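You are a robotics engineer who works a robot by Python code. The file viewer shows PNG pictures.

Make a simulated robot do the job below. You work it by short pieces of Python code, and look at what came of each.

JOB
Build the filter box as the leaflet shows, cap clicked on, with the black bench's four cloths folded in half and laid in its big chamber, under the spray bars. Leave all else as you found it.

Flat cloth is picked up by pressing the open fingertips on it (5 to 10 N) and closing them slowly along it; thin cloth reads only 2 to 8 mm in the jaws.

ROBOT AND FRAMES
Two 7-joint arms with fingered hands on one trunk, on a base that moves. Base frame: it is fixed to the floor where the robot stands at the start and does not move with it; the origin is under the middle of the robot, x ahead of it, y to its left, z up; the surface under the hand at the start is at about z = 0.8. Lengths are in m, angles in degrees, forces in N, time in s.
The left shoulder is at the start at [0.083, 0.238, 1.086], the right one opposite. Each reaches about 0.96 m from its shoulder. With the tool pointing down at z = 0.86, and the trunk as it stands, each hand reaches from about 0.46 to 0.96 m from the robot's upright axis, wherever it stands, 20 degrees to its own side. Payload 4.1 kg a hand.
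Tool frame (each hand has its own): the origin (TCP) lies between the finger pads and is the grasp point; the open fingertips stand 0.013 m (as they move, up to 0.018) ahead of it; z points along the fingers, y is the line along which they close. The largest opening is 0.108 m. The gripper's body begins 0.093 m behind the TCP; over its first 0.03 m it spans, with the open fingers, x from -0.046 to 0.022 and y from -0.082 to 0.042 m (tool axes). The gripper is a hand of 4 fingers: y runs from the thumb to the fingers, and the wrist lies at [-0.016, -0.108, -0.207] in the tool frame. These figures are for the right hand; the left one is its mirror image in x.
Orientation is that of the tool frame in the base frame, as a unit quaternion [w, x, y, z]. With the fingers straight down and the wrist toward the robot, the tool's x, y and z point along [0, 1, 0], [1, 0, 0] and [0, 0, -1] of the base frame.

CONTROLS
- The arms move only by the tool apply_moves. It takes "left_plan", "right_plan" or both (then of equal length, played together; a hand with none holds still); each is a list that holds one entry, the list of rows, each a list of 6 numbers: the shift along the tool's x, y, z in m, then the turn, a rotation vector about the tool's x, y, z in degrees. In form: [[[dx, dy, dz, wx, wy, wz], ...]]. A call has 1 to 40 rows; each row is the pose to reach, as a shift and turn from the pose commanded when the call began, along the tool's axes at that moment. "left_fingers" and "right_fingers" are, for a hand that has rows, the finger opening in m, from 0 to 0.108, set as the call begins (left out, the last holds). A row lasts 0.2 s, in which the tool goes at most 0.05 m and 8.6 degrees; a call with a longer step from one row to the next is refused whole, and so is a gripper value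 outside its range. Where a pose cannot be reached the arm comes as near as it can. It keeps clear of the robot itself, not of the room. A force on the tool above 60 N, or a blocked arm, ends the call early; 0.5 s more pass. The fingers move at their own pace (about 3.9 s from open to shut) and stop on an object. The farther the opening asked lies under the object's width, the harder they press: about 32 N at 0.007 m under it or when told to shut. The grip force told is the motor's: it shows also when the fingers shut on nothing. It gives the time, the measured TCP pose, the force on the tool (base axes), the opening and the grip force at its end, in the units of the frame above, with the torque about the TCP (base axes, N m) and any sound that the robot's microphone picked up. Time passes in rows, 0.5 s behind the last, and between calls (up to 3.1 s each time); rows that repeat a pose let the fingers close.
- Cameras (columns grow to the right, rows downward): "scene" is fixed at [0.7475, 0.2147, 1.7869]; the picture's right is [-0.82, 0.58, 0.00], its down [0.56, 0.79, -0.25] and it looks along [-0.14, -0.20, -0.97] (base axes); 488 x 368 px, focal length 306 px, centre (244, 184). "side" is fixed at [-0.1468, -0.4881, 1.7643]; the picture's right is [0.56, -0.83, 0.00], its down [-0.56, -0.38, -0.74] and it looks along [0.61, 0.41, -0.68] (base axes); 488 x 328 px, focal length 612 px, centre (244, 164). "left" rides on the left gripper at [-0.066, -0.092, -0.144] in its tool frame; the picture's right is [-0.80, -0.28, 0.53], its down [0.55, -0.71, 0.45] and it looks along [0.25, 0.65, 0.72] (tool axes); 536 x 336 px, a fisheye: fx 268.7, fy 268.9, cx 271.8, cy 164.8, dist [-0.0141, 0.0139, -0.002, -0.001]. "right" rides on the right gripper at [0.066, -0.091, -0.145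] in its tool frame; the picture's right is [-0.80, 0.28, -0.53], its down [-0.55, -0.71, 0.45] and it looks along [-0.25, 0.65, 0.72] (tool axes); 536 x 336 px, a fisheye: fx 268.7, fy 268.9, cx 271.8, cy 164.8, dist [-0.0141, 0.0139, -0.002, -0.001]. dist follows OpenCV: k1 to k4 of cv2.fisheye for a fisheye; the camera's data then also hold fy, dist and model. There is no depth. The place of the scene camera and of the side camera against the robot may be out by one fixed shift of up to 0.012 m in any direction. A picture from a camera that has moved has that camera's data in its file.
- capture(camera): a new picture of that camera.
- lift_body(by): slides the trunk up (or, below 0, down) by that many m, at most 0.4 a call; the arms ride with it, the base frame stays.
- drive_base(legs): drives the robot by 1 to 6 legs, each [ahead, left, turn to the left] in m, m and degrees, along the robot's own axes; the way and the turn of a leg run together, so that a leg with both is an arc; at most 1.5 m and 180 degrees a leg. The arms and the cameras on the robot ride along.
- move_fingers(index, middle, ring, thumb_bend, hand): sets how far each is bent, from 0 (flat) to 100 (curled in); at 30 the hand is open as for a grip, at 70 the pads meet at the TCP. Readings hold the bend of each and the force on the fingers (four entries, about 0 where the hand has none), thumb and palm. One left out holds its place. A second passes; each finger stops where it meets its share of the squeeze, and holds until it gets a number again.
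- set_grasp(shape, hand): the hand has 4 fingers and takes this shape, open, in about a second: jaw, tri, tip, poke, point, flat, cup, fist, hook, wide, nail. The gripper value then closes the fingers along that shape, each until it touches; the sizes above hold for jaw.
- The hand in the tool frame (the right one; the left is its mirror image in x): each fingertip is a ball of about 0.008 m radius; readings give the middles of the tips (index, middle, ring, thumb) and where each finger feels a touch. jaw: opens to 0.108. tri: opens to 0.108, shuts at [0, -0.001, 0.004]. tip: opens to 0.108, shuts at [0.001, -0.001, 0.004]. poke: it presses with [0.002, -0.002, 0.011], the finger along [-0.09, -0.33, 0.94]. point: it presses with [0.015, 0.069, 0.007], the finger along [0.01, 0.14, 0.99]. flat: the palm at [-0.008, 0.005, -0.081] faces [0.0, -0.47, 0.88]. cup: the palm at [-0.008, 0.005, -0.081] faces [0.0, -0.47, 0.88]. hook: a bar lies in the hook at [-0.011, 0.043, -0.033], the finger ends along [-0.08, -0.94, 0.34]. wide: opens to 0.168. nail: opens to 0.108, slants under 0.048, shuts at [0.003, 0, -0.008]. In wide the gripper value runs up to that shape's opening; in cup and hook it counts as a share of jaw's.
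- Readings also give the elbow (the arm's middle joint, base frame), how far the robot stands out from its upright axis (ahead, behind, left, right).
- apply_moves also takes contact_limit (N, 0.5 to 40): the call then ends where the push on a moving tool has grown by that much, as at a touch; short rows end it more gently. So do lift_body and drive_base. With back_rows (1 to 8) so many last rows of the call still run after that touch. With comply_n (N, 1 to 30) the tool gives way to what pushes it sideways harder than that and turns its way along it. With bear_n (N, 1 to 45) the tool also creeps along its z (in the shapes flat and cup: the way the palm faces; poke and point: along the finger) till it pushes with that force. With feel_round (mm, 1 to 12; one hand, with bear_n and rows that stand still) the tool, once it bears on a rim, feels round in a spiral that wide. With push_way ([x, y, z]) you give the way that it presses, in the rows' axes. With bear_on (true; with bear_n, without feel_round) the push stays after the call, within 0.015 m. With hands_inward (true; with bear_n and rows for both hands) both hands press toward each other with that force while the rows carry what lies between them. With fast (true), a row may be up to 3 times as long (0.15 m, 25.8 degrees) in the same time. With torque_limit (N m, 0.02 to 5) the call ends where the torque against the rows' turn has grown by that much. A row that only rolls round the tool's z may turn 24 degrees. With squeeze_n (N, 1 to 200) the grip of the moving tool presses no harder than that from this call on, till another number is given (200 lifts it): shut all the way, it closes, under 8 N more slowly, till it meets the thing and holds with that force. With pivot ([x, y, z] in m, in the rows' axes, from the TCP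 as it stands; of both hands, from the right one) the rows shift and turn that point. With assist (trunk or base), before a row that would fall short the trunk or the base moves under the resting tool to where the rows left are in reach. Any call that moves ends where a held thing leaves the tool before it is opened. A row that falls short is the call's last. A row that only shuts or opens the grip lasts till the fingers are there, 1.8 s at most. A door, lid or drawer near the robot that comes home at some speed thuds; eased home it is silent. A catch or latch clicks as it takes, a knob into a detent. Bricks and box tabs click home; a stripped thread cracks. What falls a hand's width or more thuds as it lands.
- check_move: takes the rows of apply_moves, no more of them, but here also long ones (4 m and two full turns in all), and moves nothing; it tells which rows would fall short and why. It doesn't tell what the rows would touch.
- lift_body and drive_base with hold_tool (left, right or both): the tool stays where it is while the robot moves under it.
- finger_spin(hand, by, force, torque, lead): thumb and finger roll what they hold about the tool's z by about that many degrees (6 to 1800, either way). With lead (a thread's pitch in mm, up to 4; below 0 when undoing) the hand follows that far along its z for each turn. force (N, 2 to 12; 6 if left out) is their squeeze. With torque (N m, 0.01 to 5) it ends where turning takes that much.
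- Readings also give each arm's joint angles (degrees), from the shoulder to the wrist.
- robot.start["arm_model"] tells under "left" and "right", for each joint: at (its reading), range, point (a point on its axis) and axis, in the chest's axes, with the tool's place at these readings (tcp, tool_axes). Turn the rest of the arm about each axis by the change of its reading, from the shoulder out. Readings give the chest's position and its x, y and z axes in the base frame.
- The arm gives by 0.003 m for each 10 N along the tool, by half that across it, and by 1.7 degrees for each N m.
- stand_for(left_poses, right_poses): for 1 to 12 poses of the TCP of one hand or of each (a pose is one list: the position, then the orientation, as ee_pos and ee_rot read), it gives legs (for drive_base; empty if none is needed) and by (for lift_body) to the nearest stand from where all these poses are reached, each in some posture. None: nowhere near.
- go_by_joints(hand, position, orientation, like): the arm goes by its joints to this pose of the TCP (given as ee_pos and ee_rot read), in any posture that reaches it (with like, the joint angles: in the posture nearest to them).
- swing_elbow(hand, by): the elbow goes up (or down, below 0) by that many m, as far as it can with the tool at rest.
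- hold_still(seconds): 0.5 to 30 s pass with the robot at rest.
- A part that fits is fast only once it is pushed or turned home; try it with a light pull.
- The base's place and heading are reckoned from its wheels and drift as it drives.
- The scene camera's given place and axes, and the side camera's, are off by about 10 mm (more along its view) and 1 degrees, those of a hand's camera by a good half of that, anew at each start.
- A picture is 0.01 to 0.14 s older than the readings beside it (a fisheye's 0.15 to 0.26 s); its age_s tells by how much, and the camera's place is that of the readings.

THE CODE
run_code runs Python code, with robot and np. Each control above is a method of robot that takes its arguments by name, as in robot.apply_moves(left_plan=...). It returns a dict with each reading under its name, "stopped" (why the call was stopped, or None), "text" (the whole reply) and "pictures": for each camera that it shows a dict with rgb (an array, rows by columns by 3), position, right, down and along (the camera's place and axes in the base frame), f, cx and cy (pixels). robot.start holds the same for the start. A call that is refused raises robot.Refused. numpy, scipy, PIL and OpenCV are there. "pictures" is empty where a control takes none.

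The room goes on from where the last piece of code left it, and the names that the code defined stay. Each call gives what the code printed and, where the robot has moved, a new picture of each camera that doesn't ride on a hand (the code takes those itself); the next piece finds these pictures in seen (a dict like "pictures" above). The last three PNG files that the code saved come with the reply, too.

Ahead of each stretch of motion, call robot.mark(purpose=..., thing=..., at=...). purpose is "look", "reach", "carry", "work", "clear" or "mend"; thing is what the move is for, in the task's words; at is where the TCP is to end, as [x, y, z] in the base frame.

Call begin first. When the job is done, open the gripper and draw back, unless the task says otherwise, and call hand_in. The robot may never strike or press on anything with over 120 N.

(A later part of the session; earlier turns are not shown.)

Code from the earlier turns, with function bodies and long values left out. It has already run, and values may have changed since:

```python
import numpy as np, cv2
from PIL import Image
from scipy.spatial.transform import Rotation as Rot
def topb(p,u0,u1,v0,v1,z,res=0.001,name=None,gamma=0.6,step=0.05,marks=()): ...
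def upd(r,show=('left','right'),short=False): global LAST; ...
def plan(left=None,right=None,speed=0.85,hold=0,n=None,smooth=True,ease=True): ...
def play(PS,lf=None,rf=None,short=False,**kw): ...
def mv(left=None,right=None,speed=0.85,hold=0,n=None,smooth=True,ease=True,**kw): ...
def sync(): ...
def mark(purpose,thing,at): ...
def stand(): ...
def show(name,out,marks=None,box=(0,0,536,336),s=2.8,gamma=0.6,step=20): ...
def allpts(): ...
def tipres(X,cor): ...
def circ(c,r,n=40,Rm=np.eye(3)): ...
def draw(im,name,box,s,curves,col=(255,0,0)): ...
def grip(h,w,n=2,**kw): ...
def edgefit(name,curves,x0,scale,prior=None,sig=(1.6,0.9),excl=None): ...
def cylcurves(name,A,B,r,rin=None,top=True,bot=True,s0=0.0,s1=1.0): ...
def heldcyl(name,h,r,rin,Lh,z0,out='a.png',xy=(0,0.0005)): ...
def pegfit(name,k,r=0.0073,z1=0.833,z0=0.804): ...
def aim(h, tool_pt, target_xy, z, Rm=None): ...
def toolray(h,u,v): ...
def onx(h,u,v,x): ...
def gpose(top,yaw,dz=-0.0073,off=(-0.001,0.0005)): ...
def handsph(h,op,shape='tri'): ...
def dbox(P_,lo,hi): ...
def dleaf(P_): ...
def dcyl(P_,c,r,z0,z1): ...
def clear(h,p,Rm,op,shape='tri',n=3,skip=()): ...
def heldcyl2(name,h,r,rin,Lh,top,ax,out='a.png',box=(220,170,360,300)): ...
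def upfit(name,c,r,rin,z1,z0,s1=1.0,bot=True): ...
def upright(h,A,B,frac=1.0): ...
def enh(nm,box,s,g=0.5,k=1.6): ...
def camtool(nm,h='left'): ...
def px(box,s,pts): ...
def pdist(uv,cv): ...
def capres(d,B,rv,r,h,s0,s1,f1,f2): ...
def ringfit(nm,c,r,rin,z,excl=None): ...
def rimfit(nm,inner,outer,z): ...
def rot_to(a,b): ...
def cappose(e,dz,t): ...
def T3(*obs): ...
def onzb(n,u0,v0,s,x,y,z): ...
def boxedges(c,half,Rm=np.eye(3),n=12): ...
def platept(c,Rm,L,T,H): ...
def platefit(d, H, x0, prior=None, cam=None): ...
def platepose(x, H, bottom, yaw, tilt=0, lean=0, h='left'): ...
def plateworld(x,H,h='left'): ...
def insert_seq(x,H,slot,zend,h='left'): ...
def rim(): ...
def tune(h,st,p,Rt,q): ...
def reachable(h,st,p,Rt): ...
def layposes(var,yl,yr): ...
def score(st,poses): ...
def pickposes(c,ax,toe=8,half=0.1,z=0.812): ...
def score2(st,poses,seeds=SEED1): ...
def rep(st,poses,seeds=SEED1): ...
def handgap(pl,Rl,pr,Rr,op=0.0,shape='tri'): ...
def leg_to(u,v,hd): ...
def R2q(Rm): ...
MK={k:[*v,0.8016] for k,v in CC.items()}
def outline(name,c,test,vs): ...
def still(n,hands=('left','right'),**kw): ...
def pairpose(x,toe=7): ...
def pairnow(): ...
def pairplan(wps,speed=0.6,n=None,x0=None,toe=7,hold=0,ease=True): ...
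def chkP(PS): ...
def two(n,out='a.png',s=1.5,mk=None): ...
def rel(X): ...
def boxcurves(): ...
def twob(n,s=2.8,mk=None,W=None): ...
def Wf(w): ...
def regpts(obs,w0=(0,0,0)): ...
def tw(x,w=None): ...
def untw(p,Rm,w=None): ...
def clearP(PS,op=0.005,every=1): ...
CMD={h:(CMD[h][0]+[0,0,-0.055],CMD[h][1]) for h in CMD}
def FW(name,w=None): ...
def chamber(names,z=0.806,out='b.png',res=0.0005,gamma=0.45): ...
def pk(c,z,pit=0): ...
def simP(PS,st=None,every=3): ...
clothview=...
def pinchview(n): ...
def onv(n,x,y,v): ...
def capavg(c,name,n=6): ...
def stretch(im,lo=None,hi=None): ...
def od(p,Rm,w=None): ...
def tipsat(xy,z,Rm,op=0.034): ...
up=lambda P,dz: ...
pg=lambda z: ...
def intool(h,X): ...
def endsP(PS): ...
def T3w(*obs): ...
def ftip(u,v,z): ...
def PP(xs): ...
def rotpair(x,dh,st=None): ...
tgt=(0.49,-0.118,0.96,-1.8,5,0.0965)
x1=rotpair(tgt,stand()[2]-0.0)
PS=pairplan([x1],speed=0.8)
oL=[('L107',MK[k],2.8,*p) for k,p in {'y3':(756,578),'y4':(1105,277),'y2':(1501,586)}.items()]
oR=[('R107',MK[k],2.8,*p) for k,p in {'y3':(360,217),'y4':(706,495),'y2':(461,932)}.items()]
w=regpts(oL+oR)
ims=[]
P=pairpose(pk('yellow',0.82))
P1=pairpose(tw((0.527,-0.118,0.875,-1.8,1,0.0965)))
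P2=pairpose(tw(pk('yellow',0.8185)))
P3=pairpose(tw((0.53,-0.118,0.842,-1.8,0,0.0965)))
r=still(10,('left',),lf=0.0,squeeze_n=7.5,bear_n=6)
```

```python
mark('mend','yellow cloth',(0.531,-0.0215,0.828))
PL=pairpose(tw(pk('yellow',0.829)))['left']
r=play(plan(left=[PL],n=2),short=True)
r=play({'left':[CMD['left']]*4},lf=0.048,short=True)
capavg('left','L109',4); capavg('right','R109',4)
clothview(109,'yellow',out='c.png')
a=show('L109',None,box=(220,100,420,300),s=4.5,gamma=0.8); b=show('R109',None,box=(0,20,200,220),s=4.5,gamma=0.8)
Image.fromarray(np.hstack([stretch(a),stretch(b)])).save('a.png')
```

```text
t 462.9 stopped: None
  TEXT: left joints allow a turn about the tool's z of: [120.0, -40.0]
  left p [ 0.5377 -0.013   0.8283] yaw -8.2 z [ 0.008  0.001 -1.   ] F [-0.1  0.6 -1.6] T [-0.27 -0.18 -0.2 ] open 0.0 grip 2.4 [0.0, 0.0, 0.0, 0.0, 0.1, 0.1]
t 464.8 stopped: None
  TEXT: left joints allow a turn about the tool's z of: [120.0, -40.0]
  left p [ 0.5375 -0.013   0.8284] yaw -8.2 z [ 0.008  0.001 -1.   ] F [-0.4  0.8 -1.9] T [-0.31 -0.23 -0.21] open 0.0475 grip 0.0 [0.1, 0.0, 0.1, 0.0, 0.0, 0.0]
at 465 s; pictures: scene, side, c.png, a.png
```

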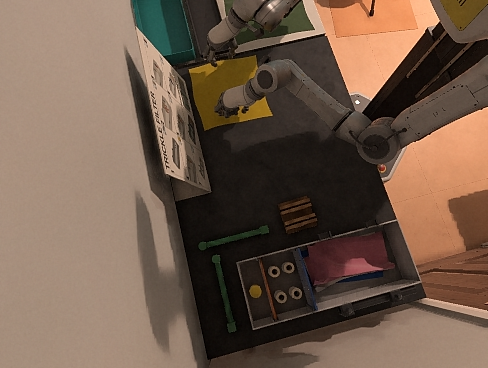

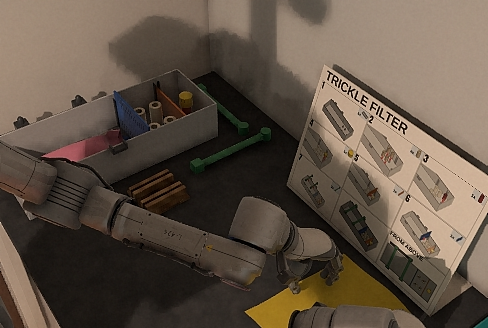

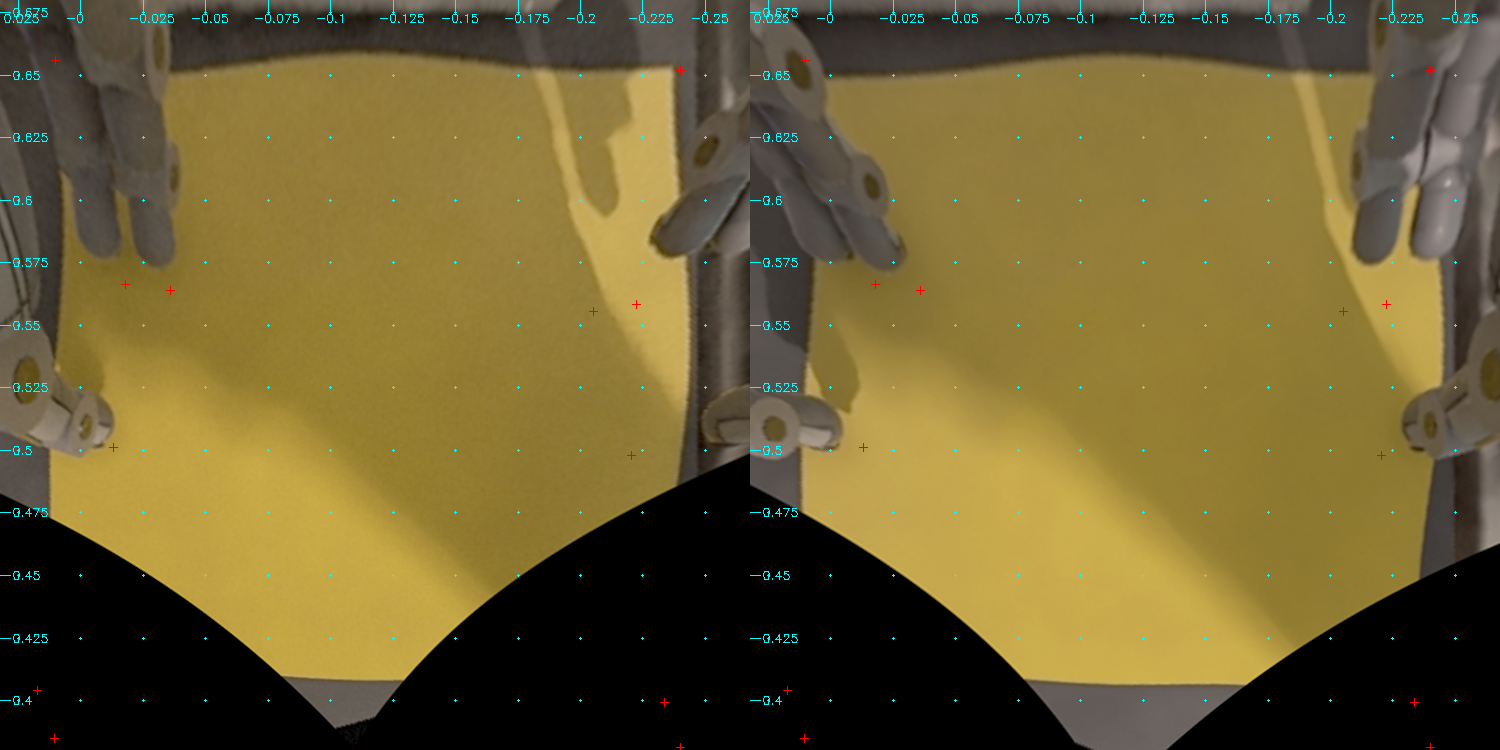

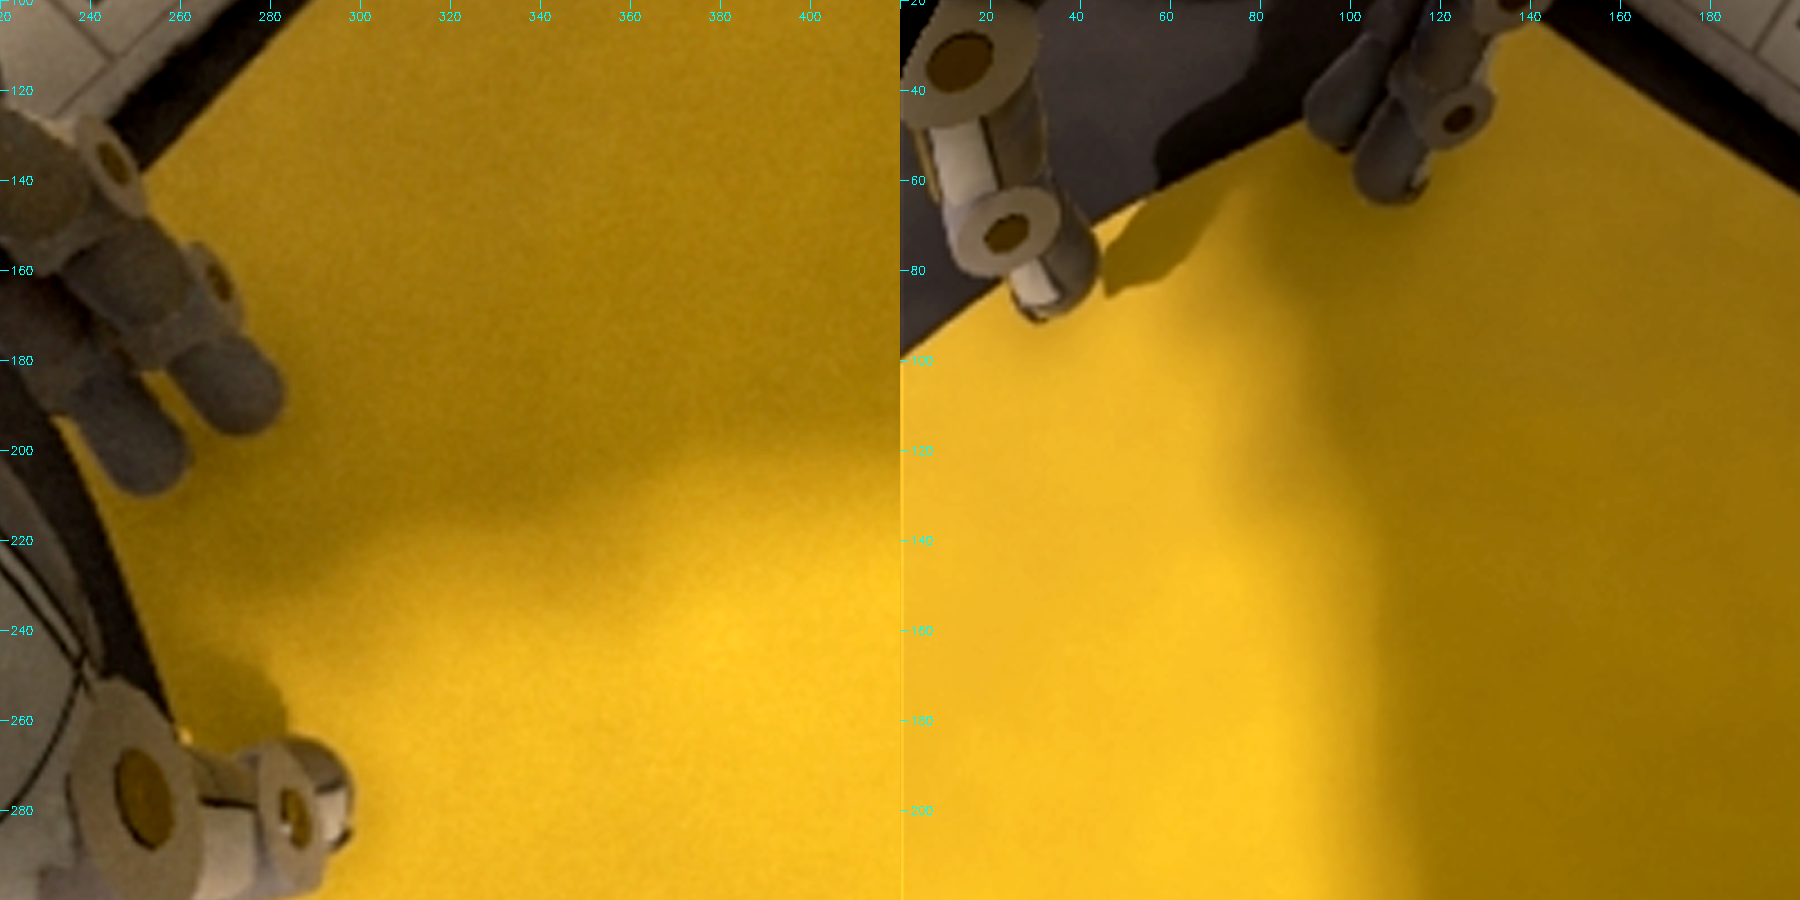

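```python
mark('mend','yellow cloth',(0.53,-0.0215,0.813))
Rm=pairpose(pk('yellow',0.82))['left'][1]
Rm=Rm@Rot.from_euler('x',0.5,degrees=True).as_matrix()
r=play(plan(left=[od((0.5295,-0.021,0.816),Rm)],n=2),short=True)
r=still(6,('left',),bear_n=9,short=True)
r=still(10,('left',),lf=0.0,squeeze_n=7.5,bear_n=11)
pinchview(110); clothview(110,'yellow',out='c.png')
```

```text
t 465.6 stopped: None
  TEXT: left joints allow a turn about the tool's z of: [120.0, -50.0]
  left p [ 0.534  -0.0129  0.8154] yaw -8.2 z [ 0.008  0.001 -1.   ] F [-1.3 -1.1 -0.1] T [ 0.04 -0.2   0.09] open 0.0475 grip 0.0 [0.0, 0.0, 0.1, 0.0, 0.1, 0.1]
t 467.2 stopped: None
  TEXT: left joints allow a turn about the tool's z of: [120.0, -50.0]
  left p [ 0.5345 -0.0126  0.8131] yaw -8.2 z [ 0.003  0.003 -1.   ] F [ 0.4 -0.   9.5] T [-0.07 -0.02 -0.05] open 0.0471 grip 0.1 [0.0, 0.0, 0.1, 0.0, 0.0, 0.0]
t 470.7 stopped: None
  TEXT: left joints allow a turn about the tool's z of: [120.0, -50.0]
  left p [ 0.5376 -0.0132  0.8136] yaw -8.0 z [ 0.017 -0.004 -1.   ] F [ 8.8  0.8 12.5] T [-0.42 -0.55  0.03] open 0.0167 grip 7.6 [0.1, 0.0, 0.1, 0.0, 0.0, 0.0]
    q [30.6, 10.6, -55.0, 79.6, -0.8, -64.7, 58.3] elbow [0.192 0.263 1.027] tips [[-0.0098, 0.0175, 0.0043], [0.0101, 0.0139, 0.0012], [0.0274, -0.0047, -0.0709], [-0.0014, -0.0093, 0.0012]] chest z 1.3457
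at 471 s; pictures: scene, side, a.png, b.png, c.png
```

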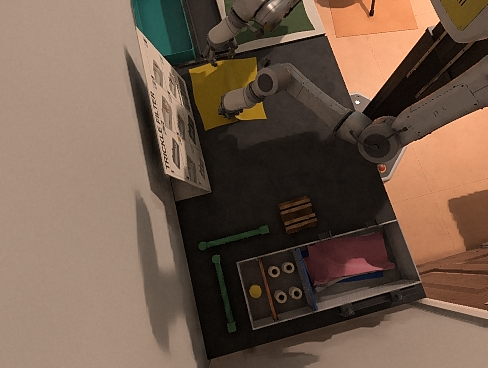

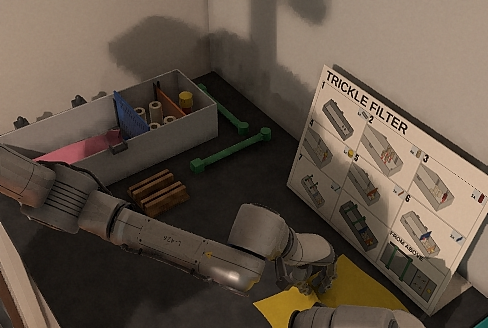

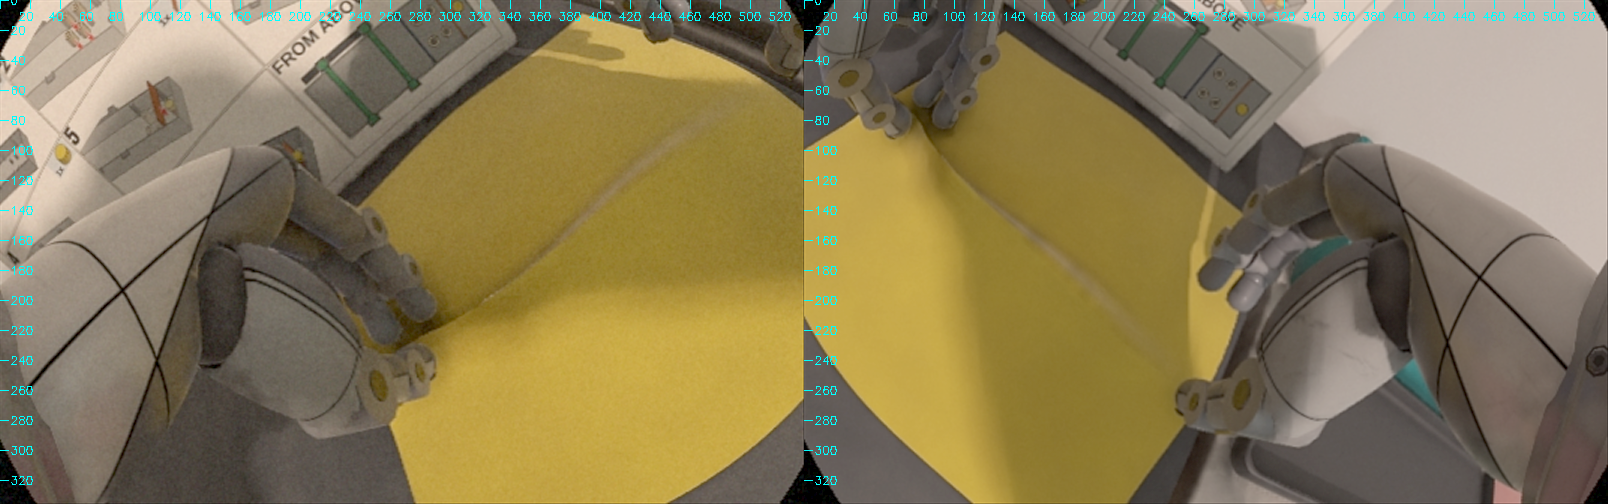

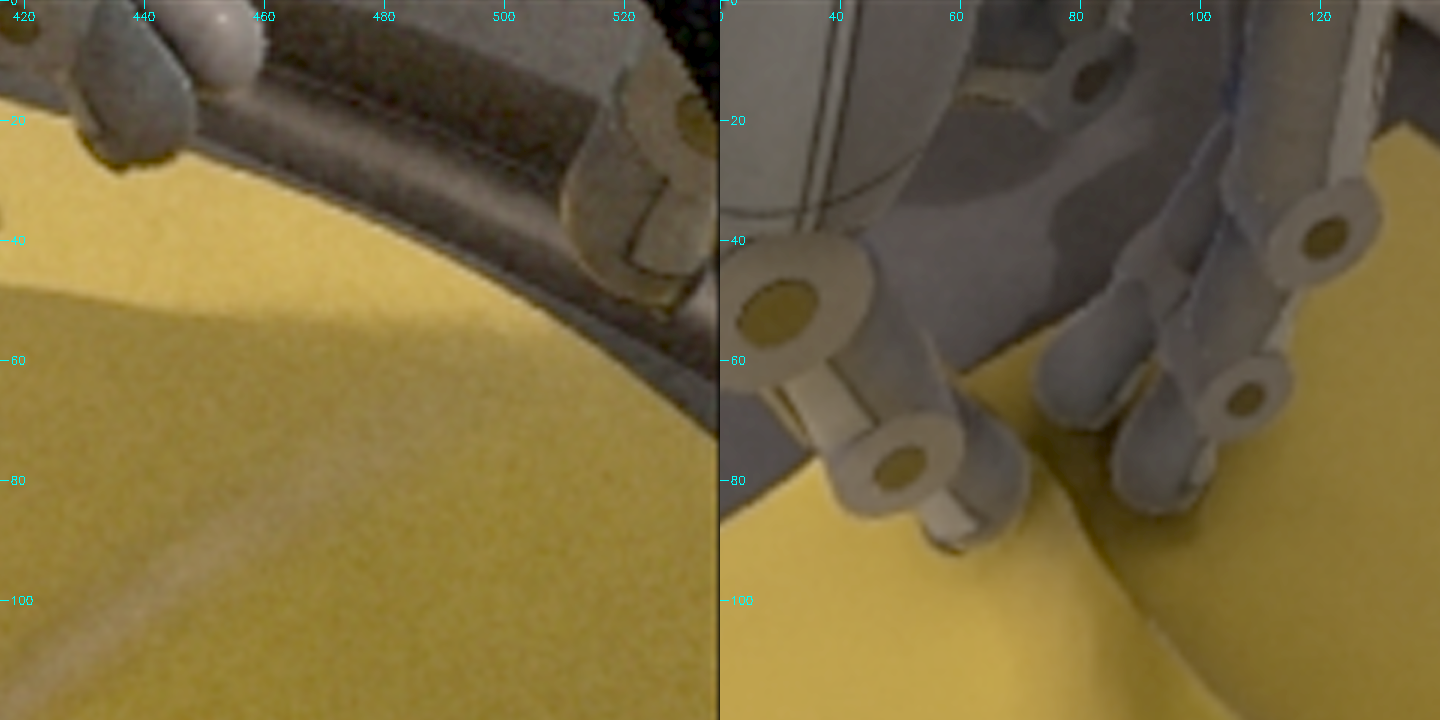

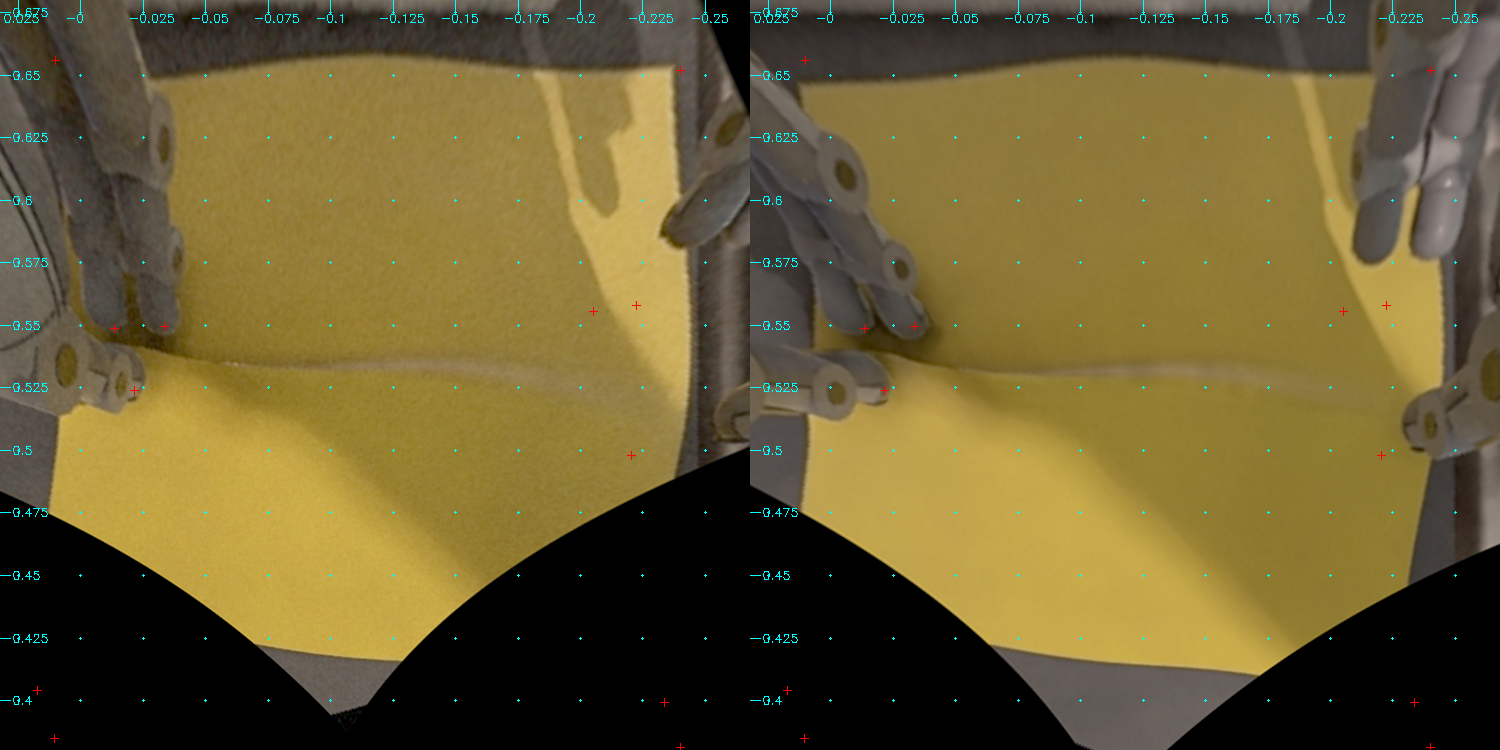

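```python
r=still(6,('left',),lf=0.0,squeeze_n=10.5,bear_n=6.5)
pinchview(111); clothview(111,'yellow',out='c.png')
```

```text
t 472.4 stopped: None
  TEXT: left joints allow a turn about the tool's z of: [120.0, -50.0]
  left p [ 0.5362 -0.0122  0.8132] yaw -8.0 z [ 0.009 -0.002 -1.   ] F [5.7 1.2 9. ] T [-0.13 -0.28  0.13] open 0.0027 grip 10.3 [0.0, 0.1, 0.1, 0.1, 0.0, 0.0]
    q [30.6, 10.7, -54.9, 79.7, -0.3, -65.2, 58.0] elbow [0.192 0.263 1.027] tips [[-0.0107, 0.0063, 0.005], [0.01, 0.0062, 0.0018], [0.0274, -0.0047, -0.0709], [-0.0015, -0.0026, -0.0004]] chest z 1.3457
at 473 s; pictures: scene, side, a.png, b.png, c.png
```

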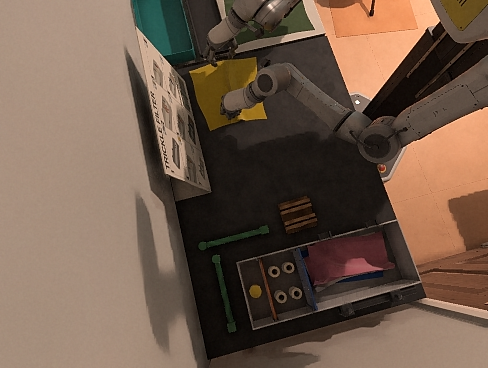

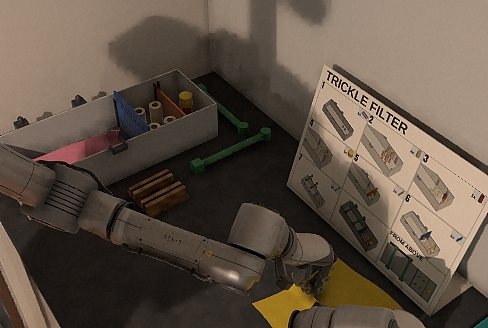

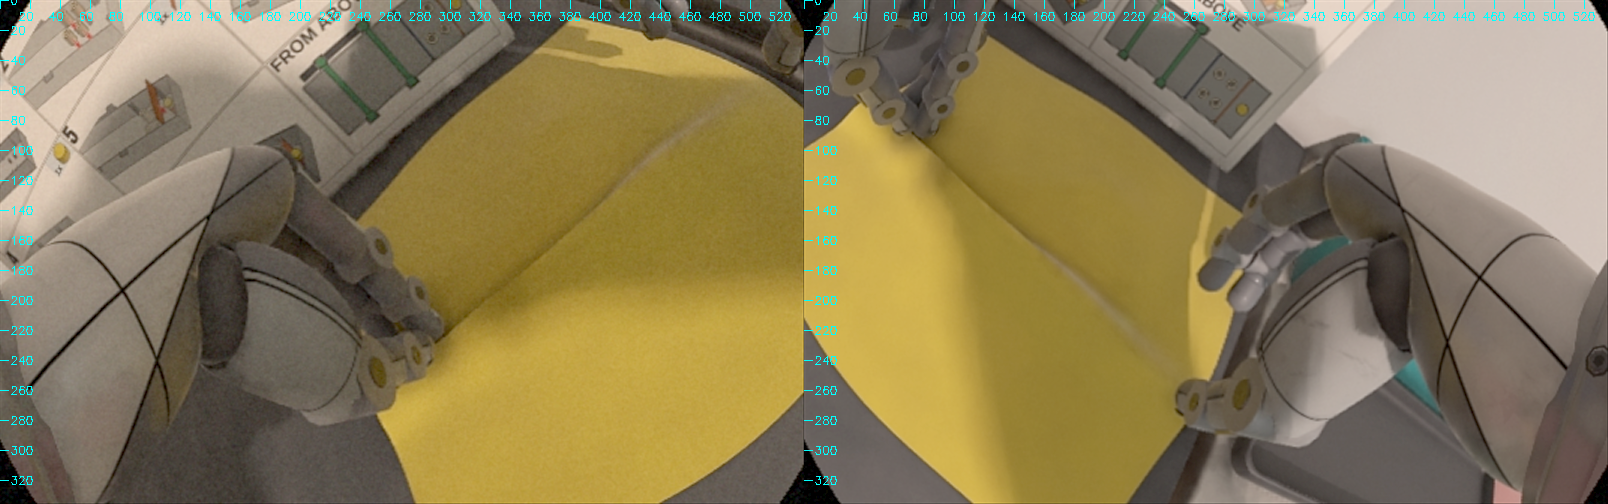

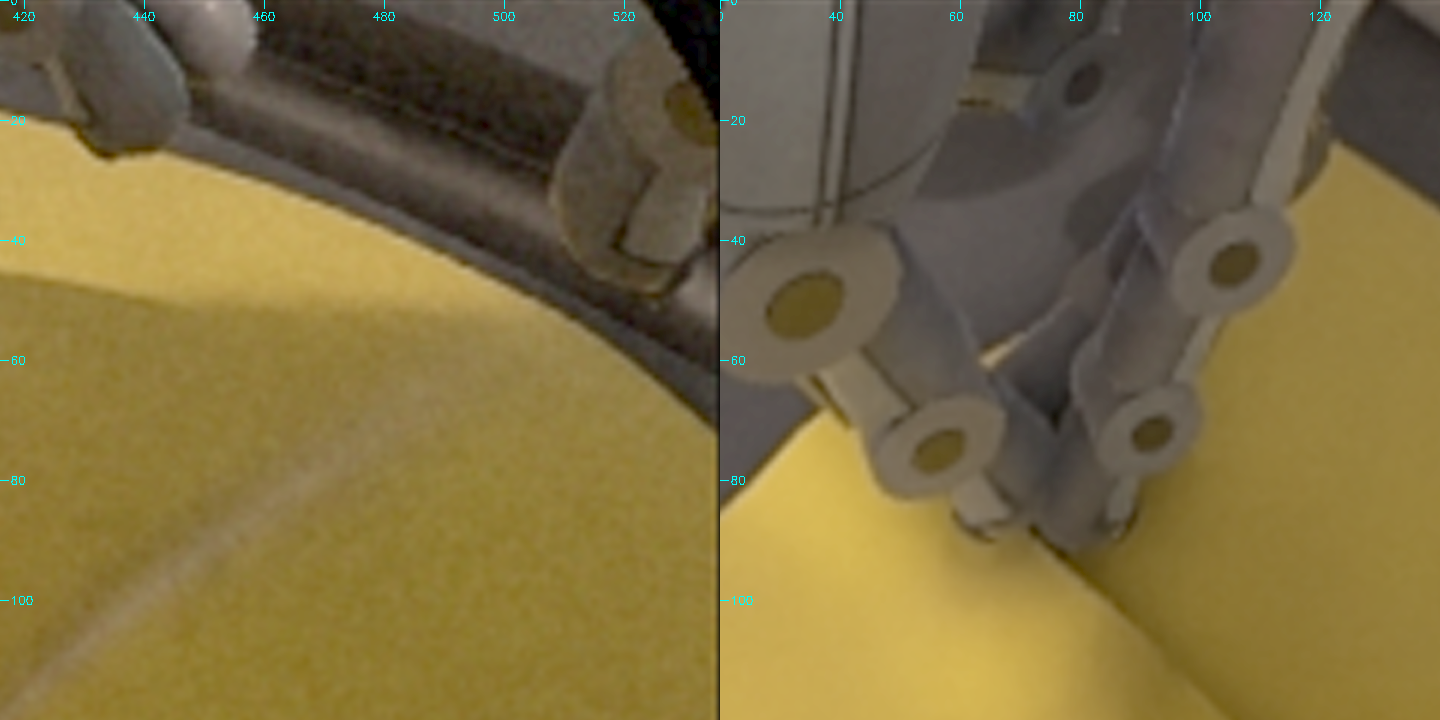

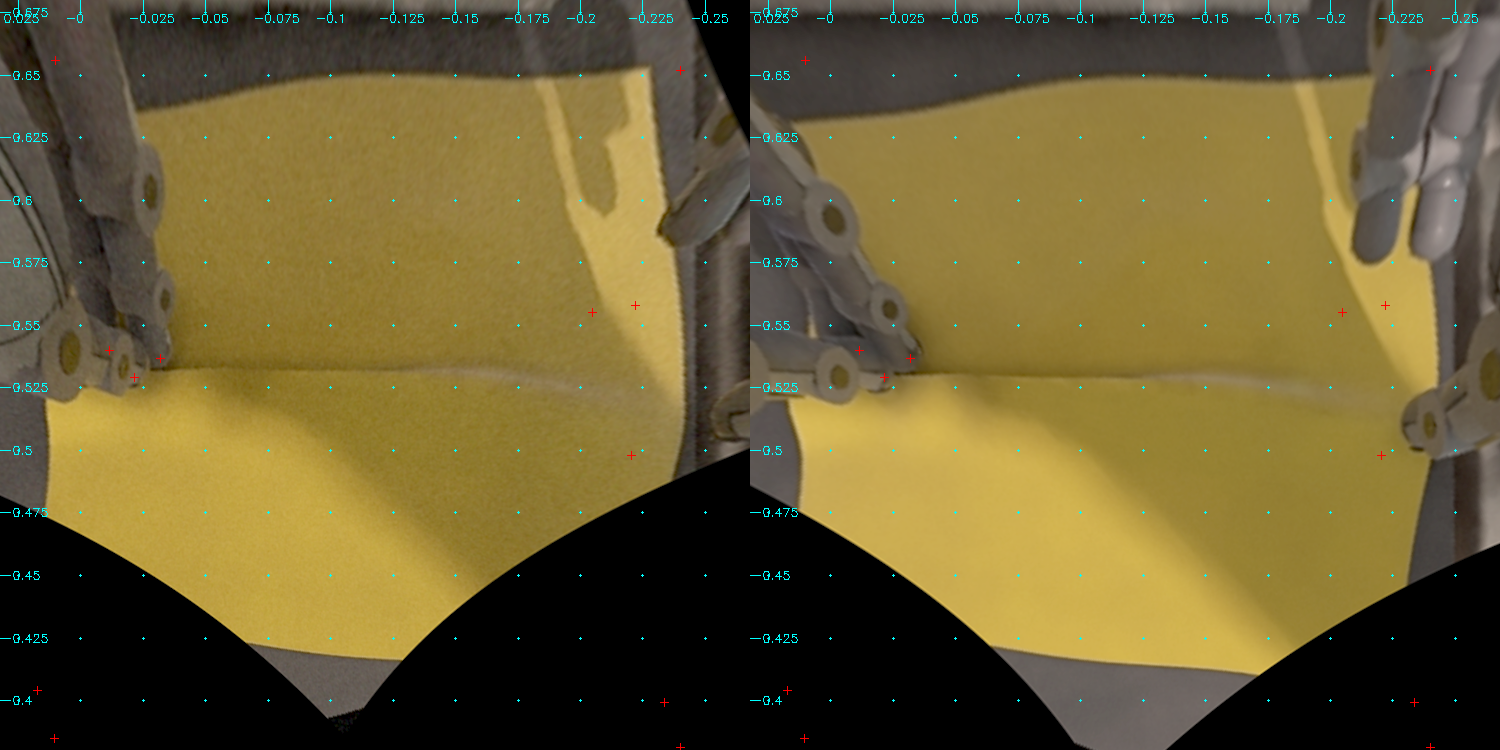

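```python
mark('work','yellow cloth',(0.519,-0.2135,0.813))
Rm=pairpose(pk('yellow',0.82))['right'][1]
r=mv(right=[od((0.519,-0.2135,0.83),Rm),od((0.519,-0.2135,0.8165),Rm)],n=4,rf=0.046,short=True)
r=still(6,('right',),bear_n=8,short=True)
r=still(9,('right',),rf=0.0,squeeze_n=7.5,bear_n=9)
pinchview(112); clothview(112,'yellow',out='c.png')
```

```text
t 474.6 stopped: None
  TEXT: right joints allow a turn about the tool's z of: [40.0, -210.0]
  right p [ 0.526  -0.2065  0.8169] yaw 5.7 z [ 0.01   0.001 -1.   ] F [-0.   0.4  0.7] T [0.07 0.02 0.  ] open 0.0448 grip 0.0 [0.0, 0.1, 0.1, 0.0, 0.0, 0.0]
t 476.3 stopped: None
  TEXT: right joints allow a turn about the tool's z of: [40.0, -210.0]
  right p [ 0.5262 -0.2055  0.8141] yaw 5.9 z [ 0.008  0.002 -1.   ] F [-1.  -1.8  7.8] T [0.25 0.07 0.08] open 0.0464 grip 0.2 [0.0, 0.0, 0.0, 0.0, 0.0, 0.1]
t 481.0 stopped: None
  TEXT: right joints allow a turn about the tool's z of: [40.0, -210.0]
  right p [ 0.5251 -0.2062  0.814 ] yaw 5.7 z [ 0.006  0.001 -1.   ] F [-5.8 -1.8  8.2] T [0.26 0.05 0.18] open 0.0008 grip 7.8 [0.0, 0.0, 0.1, 0.0, 0.0, 0.0]
    q [15.9, 22.5, -33.1, 93.1, 7.2, -61.5, 34.7] elbow [ 0.105 -0.365  1.007] tips [[0.0079, -0.0058, 0.0021], [-0.0085, -0.0029, 0.0025], [-0.028, -0.0046, -0.0711], [-0.0018, -0.0208, 0.0026]] chest z 1.3457
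at 481 s; pictures: scene, side, a.png, b.png, c.png
```

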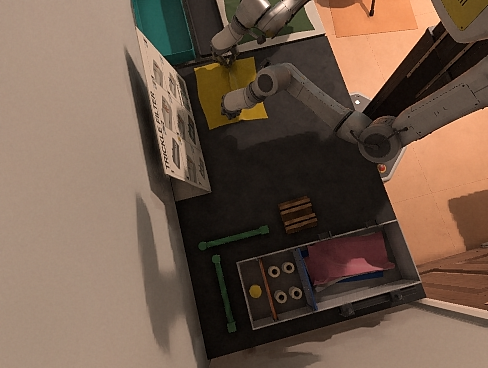

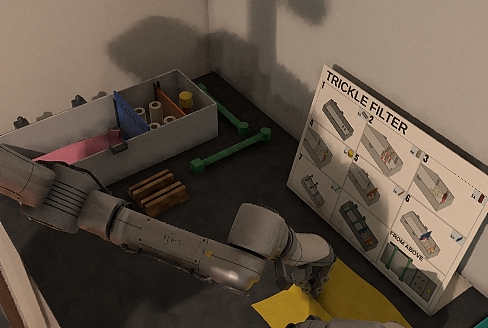

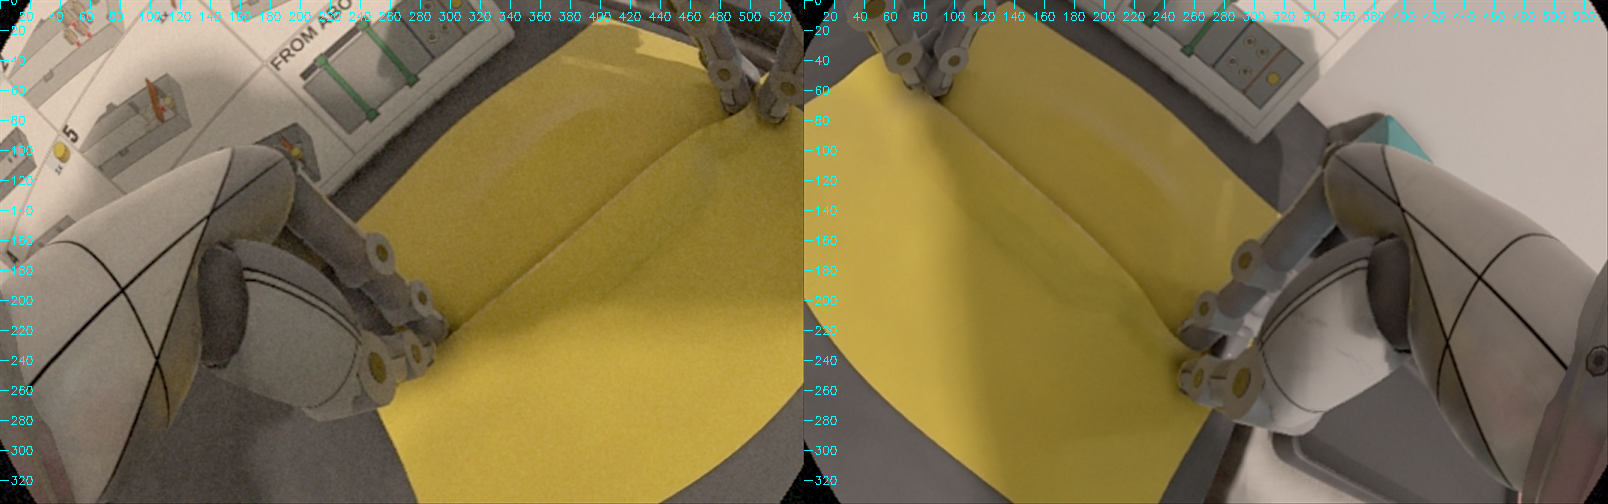

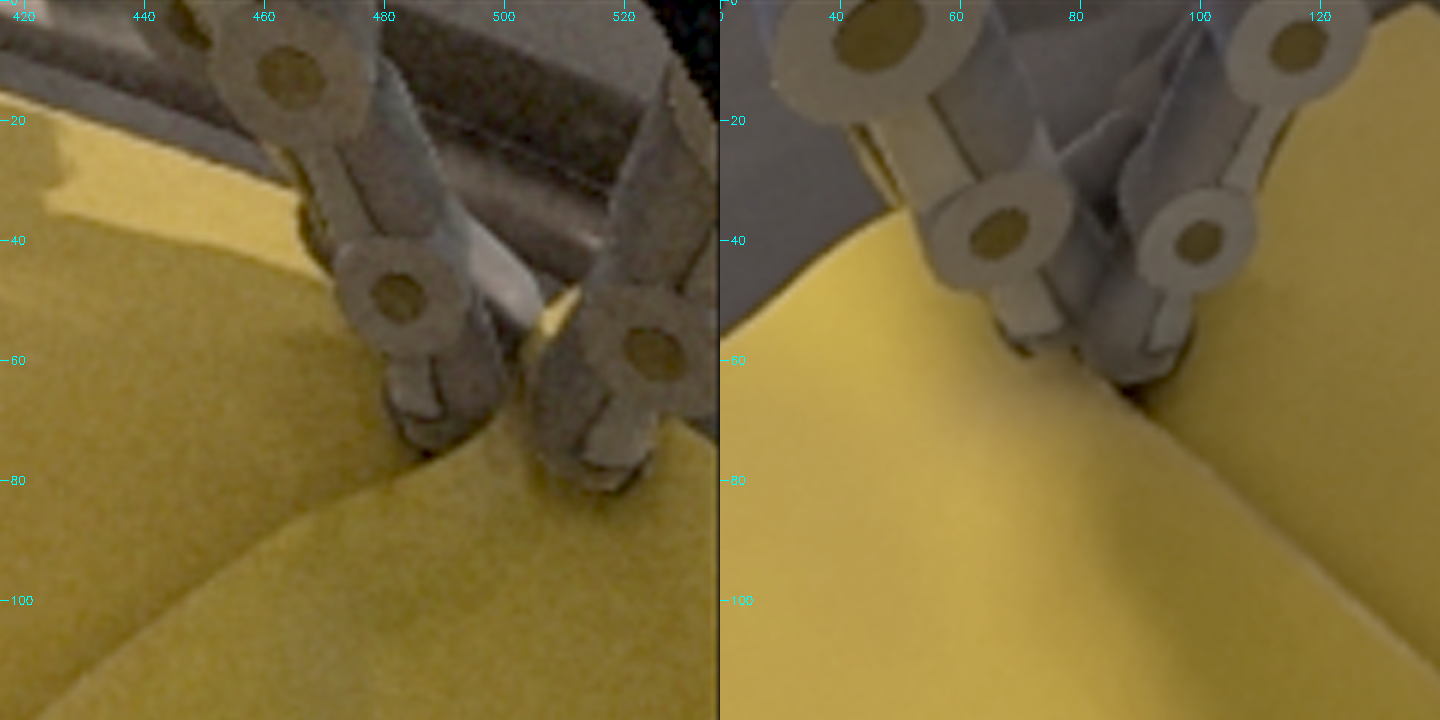

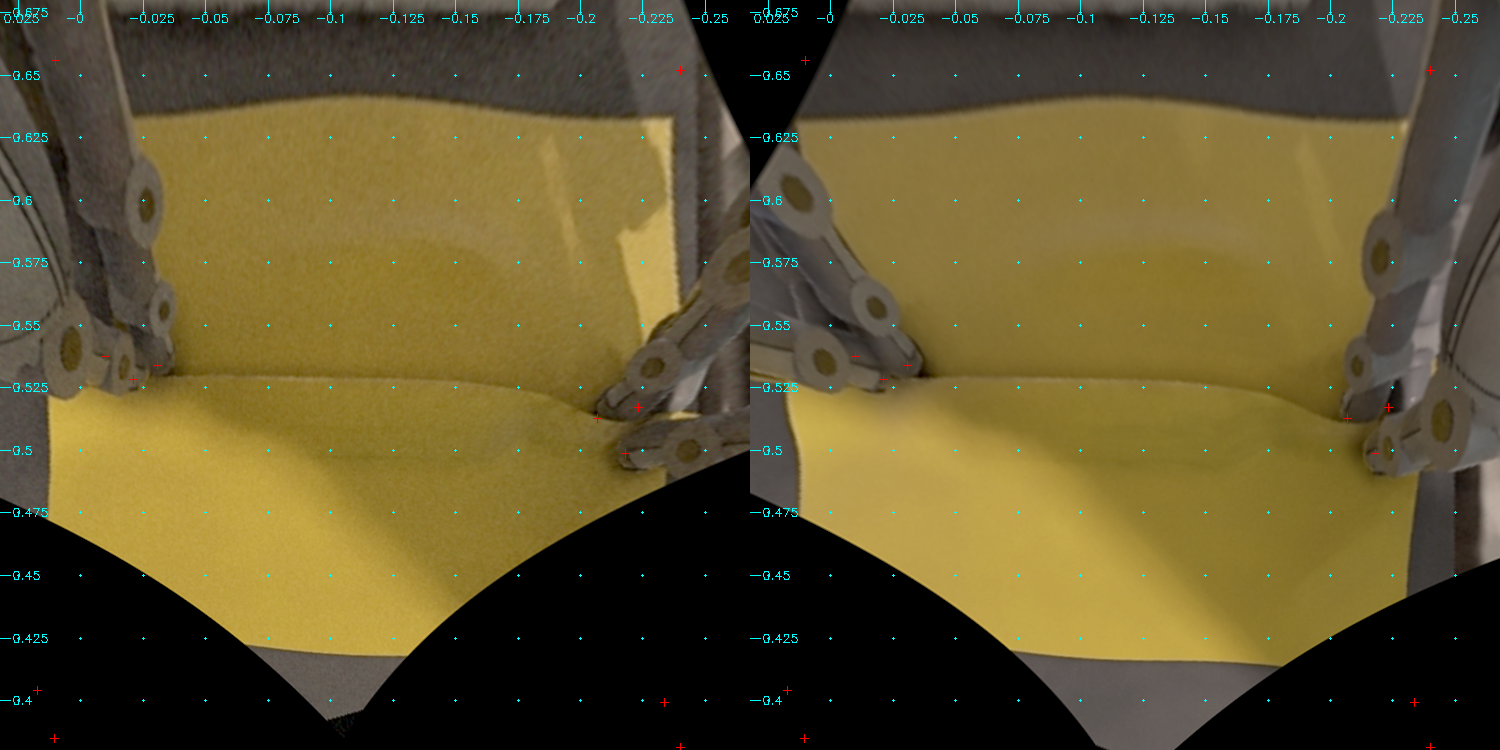

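```python
mark('work','yellow cloth',(0.525,-0.117,0.845))
sync()
r=mv(left=[up(CMD['left'],0.032)],right=[up(CMD['right'],0.032)],n=4,squeeze_n=8)
pinchview(113); clothview(113,'yellow',out='c.png'); print(pairnow())
```

```text
t 482.0 stopped: stopped in row 4 (left hand): the held thing left the tool; the commanded pose is now the measured one
  TEXT: left joints allow a turn about the tool's z of: [130.0, -50.0] | right joints allow a turn about the tool's z of: [40.0, -220.0] | stopped in row 4 (left hand): the held thing left the tool; the commanded pose is now the measured one
  left p [ 0.534  -0.0117  0.8369] yaw -8.2 z [ 0.001  0.002 -1.   ] F [ 0.1  0.1 -1.3] T [ 0.02 -0.14  0.12] open 0.0 grip 7.7 [0.1, 0.0, 0.0, 0.1, 0.0, 0.0]
    q [31.1, 11.3, -53.9, 84.0, 1.2, -69.4, 56.4] elbow [0.195 0.267 1.029] tips [[-0.0096, 0.0029, 0.0051], [0.0104, 0.0043, 0.0023], [0.0274, -0.0047, -0.0709], [-0.0025, -0.0058, 0.0021]] chest z 1.3456
  right p [ 0.5251 -0.2061  0.8374] yaw 5.7 z [ 0.01   0.001 -1.   ] F [ 0.2 -0.9 -1.7] T [ 0.32 -0.17  0.21] open 0.0004 grip 8.0 [0.0, 0.0, 0.1, 0.0, 0.1, 0.1]
    q [16.0, 23.3, -32.3, 97.1, 7.8, -65.0, 34.7] elbow [ 0.106 -0.371  1.01 ] tips [[0.0083, -0.0041, 0.0014], [-0.0108, -0.0023, 0.0033], [-0.028, -0.0046, -0.0711], [-0.0014, -0.0182, 0.0034]] chest z 1.3456
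[ 0.52952951 -0.10890511  0.83715    -2.63775149 -0.18230615  0.09731181]
at 482 s; pictures: scene, side, a.png, b.png, c.png
```

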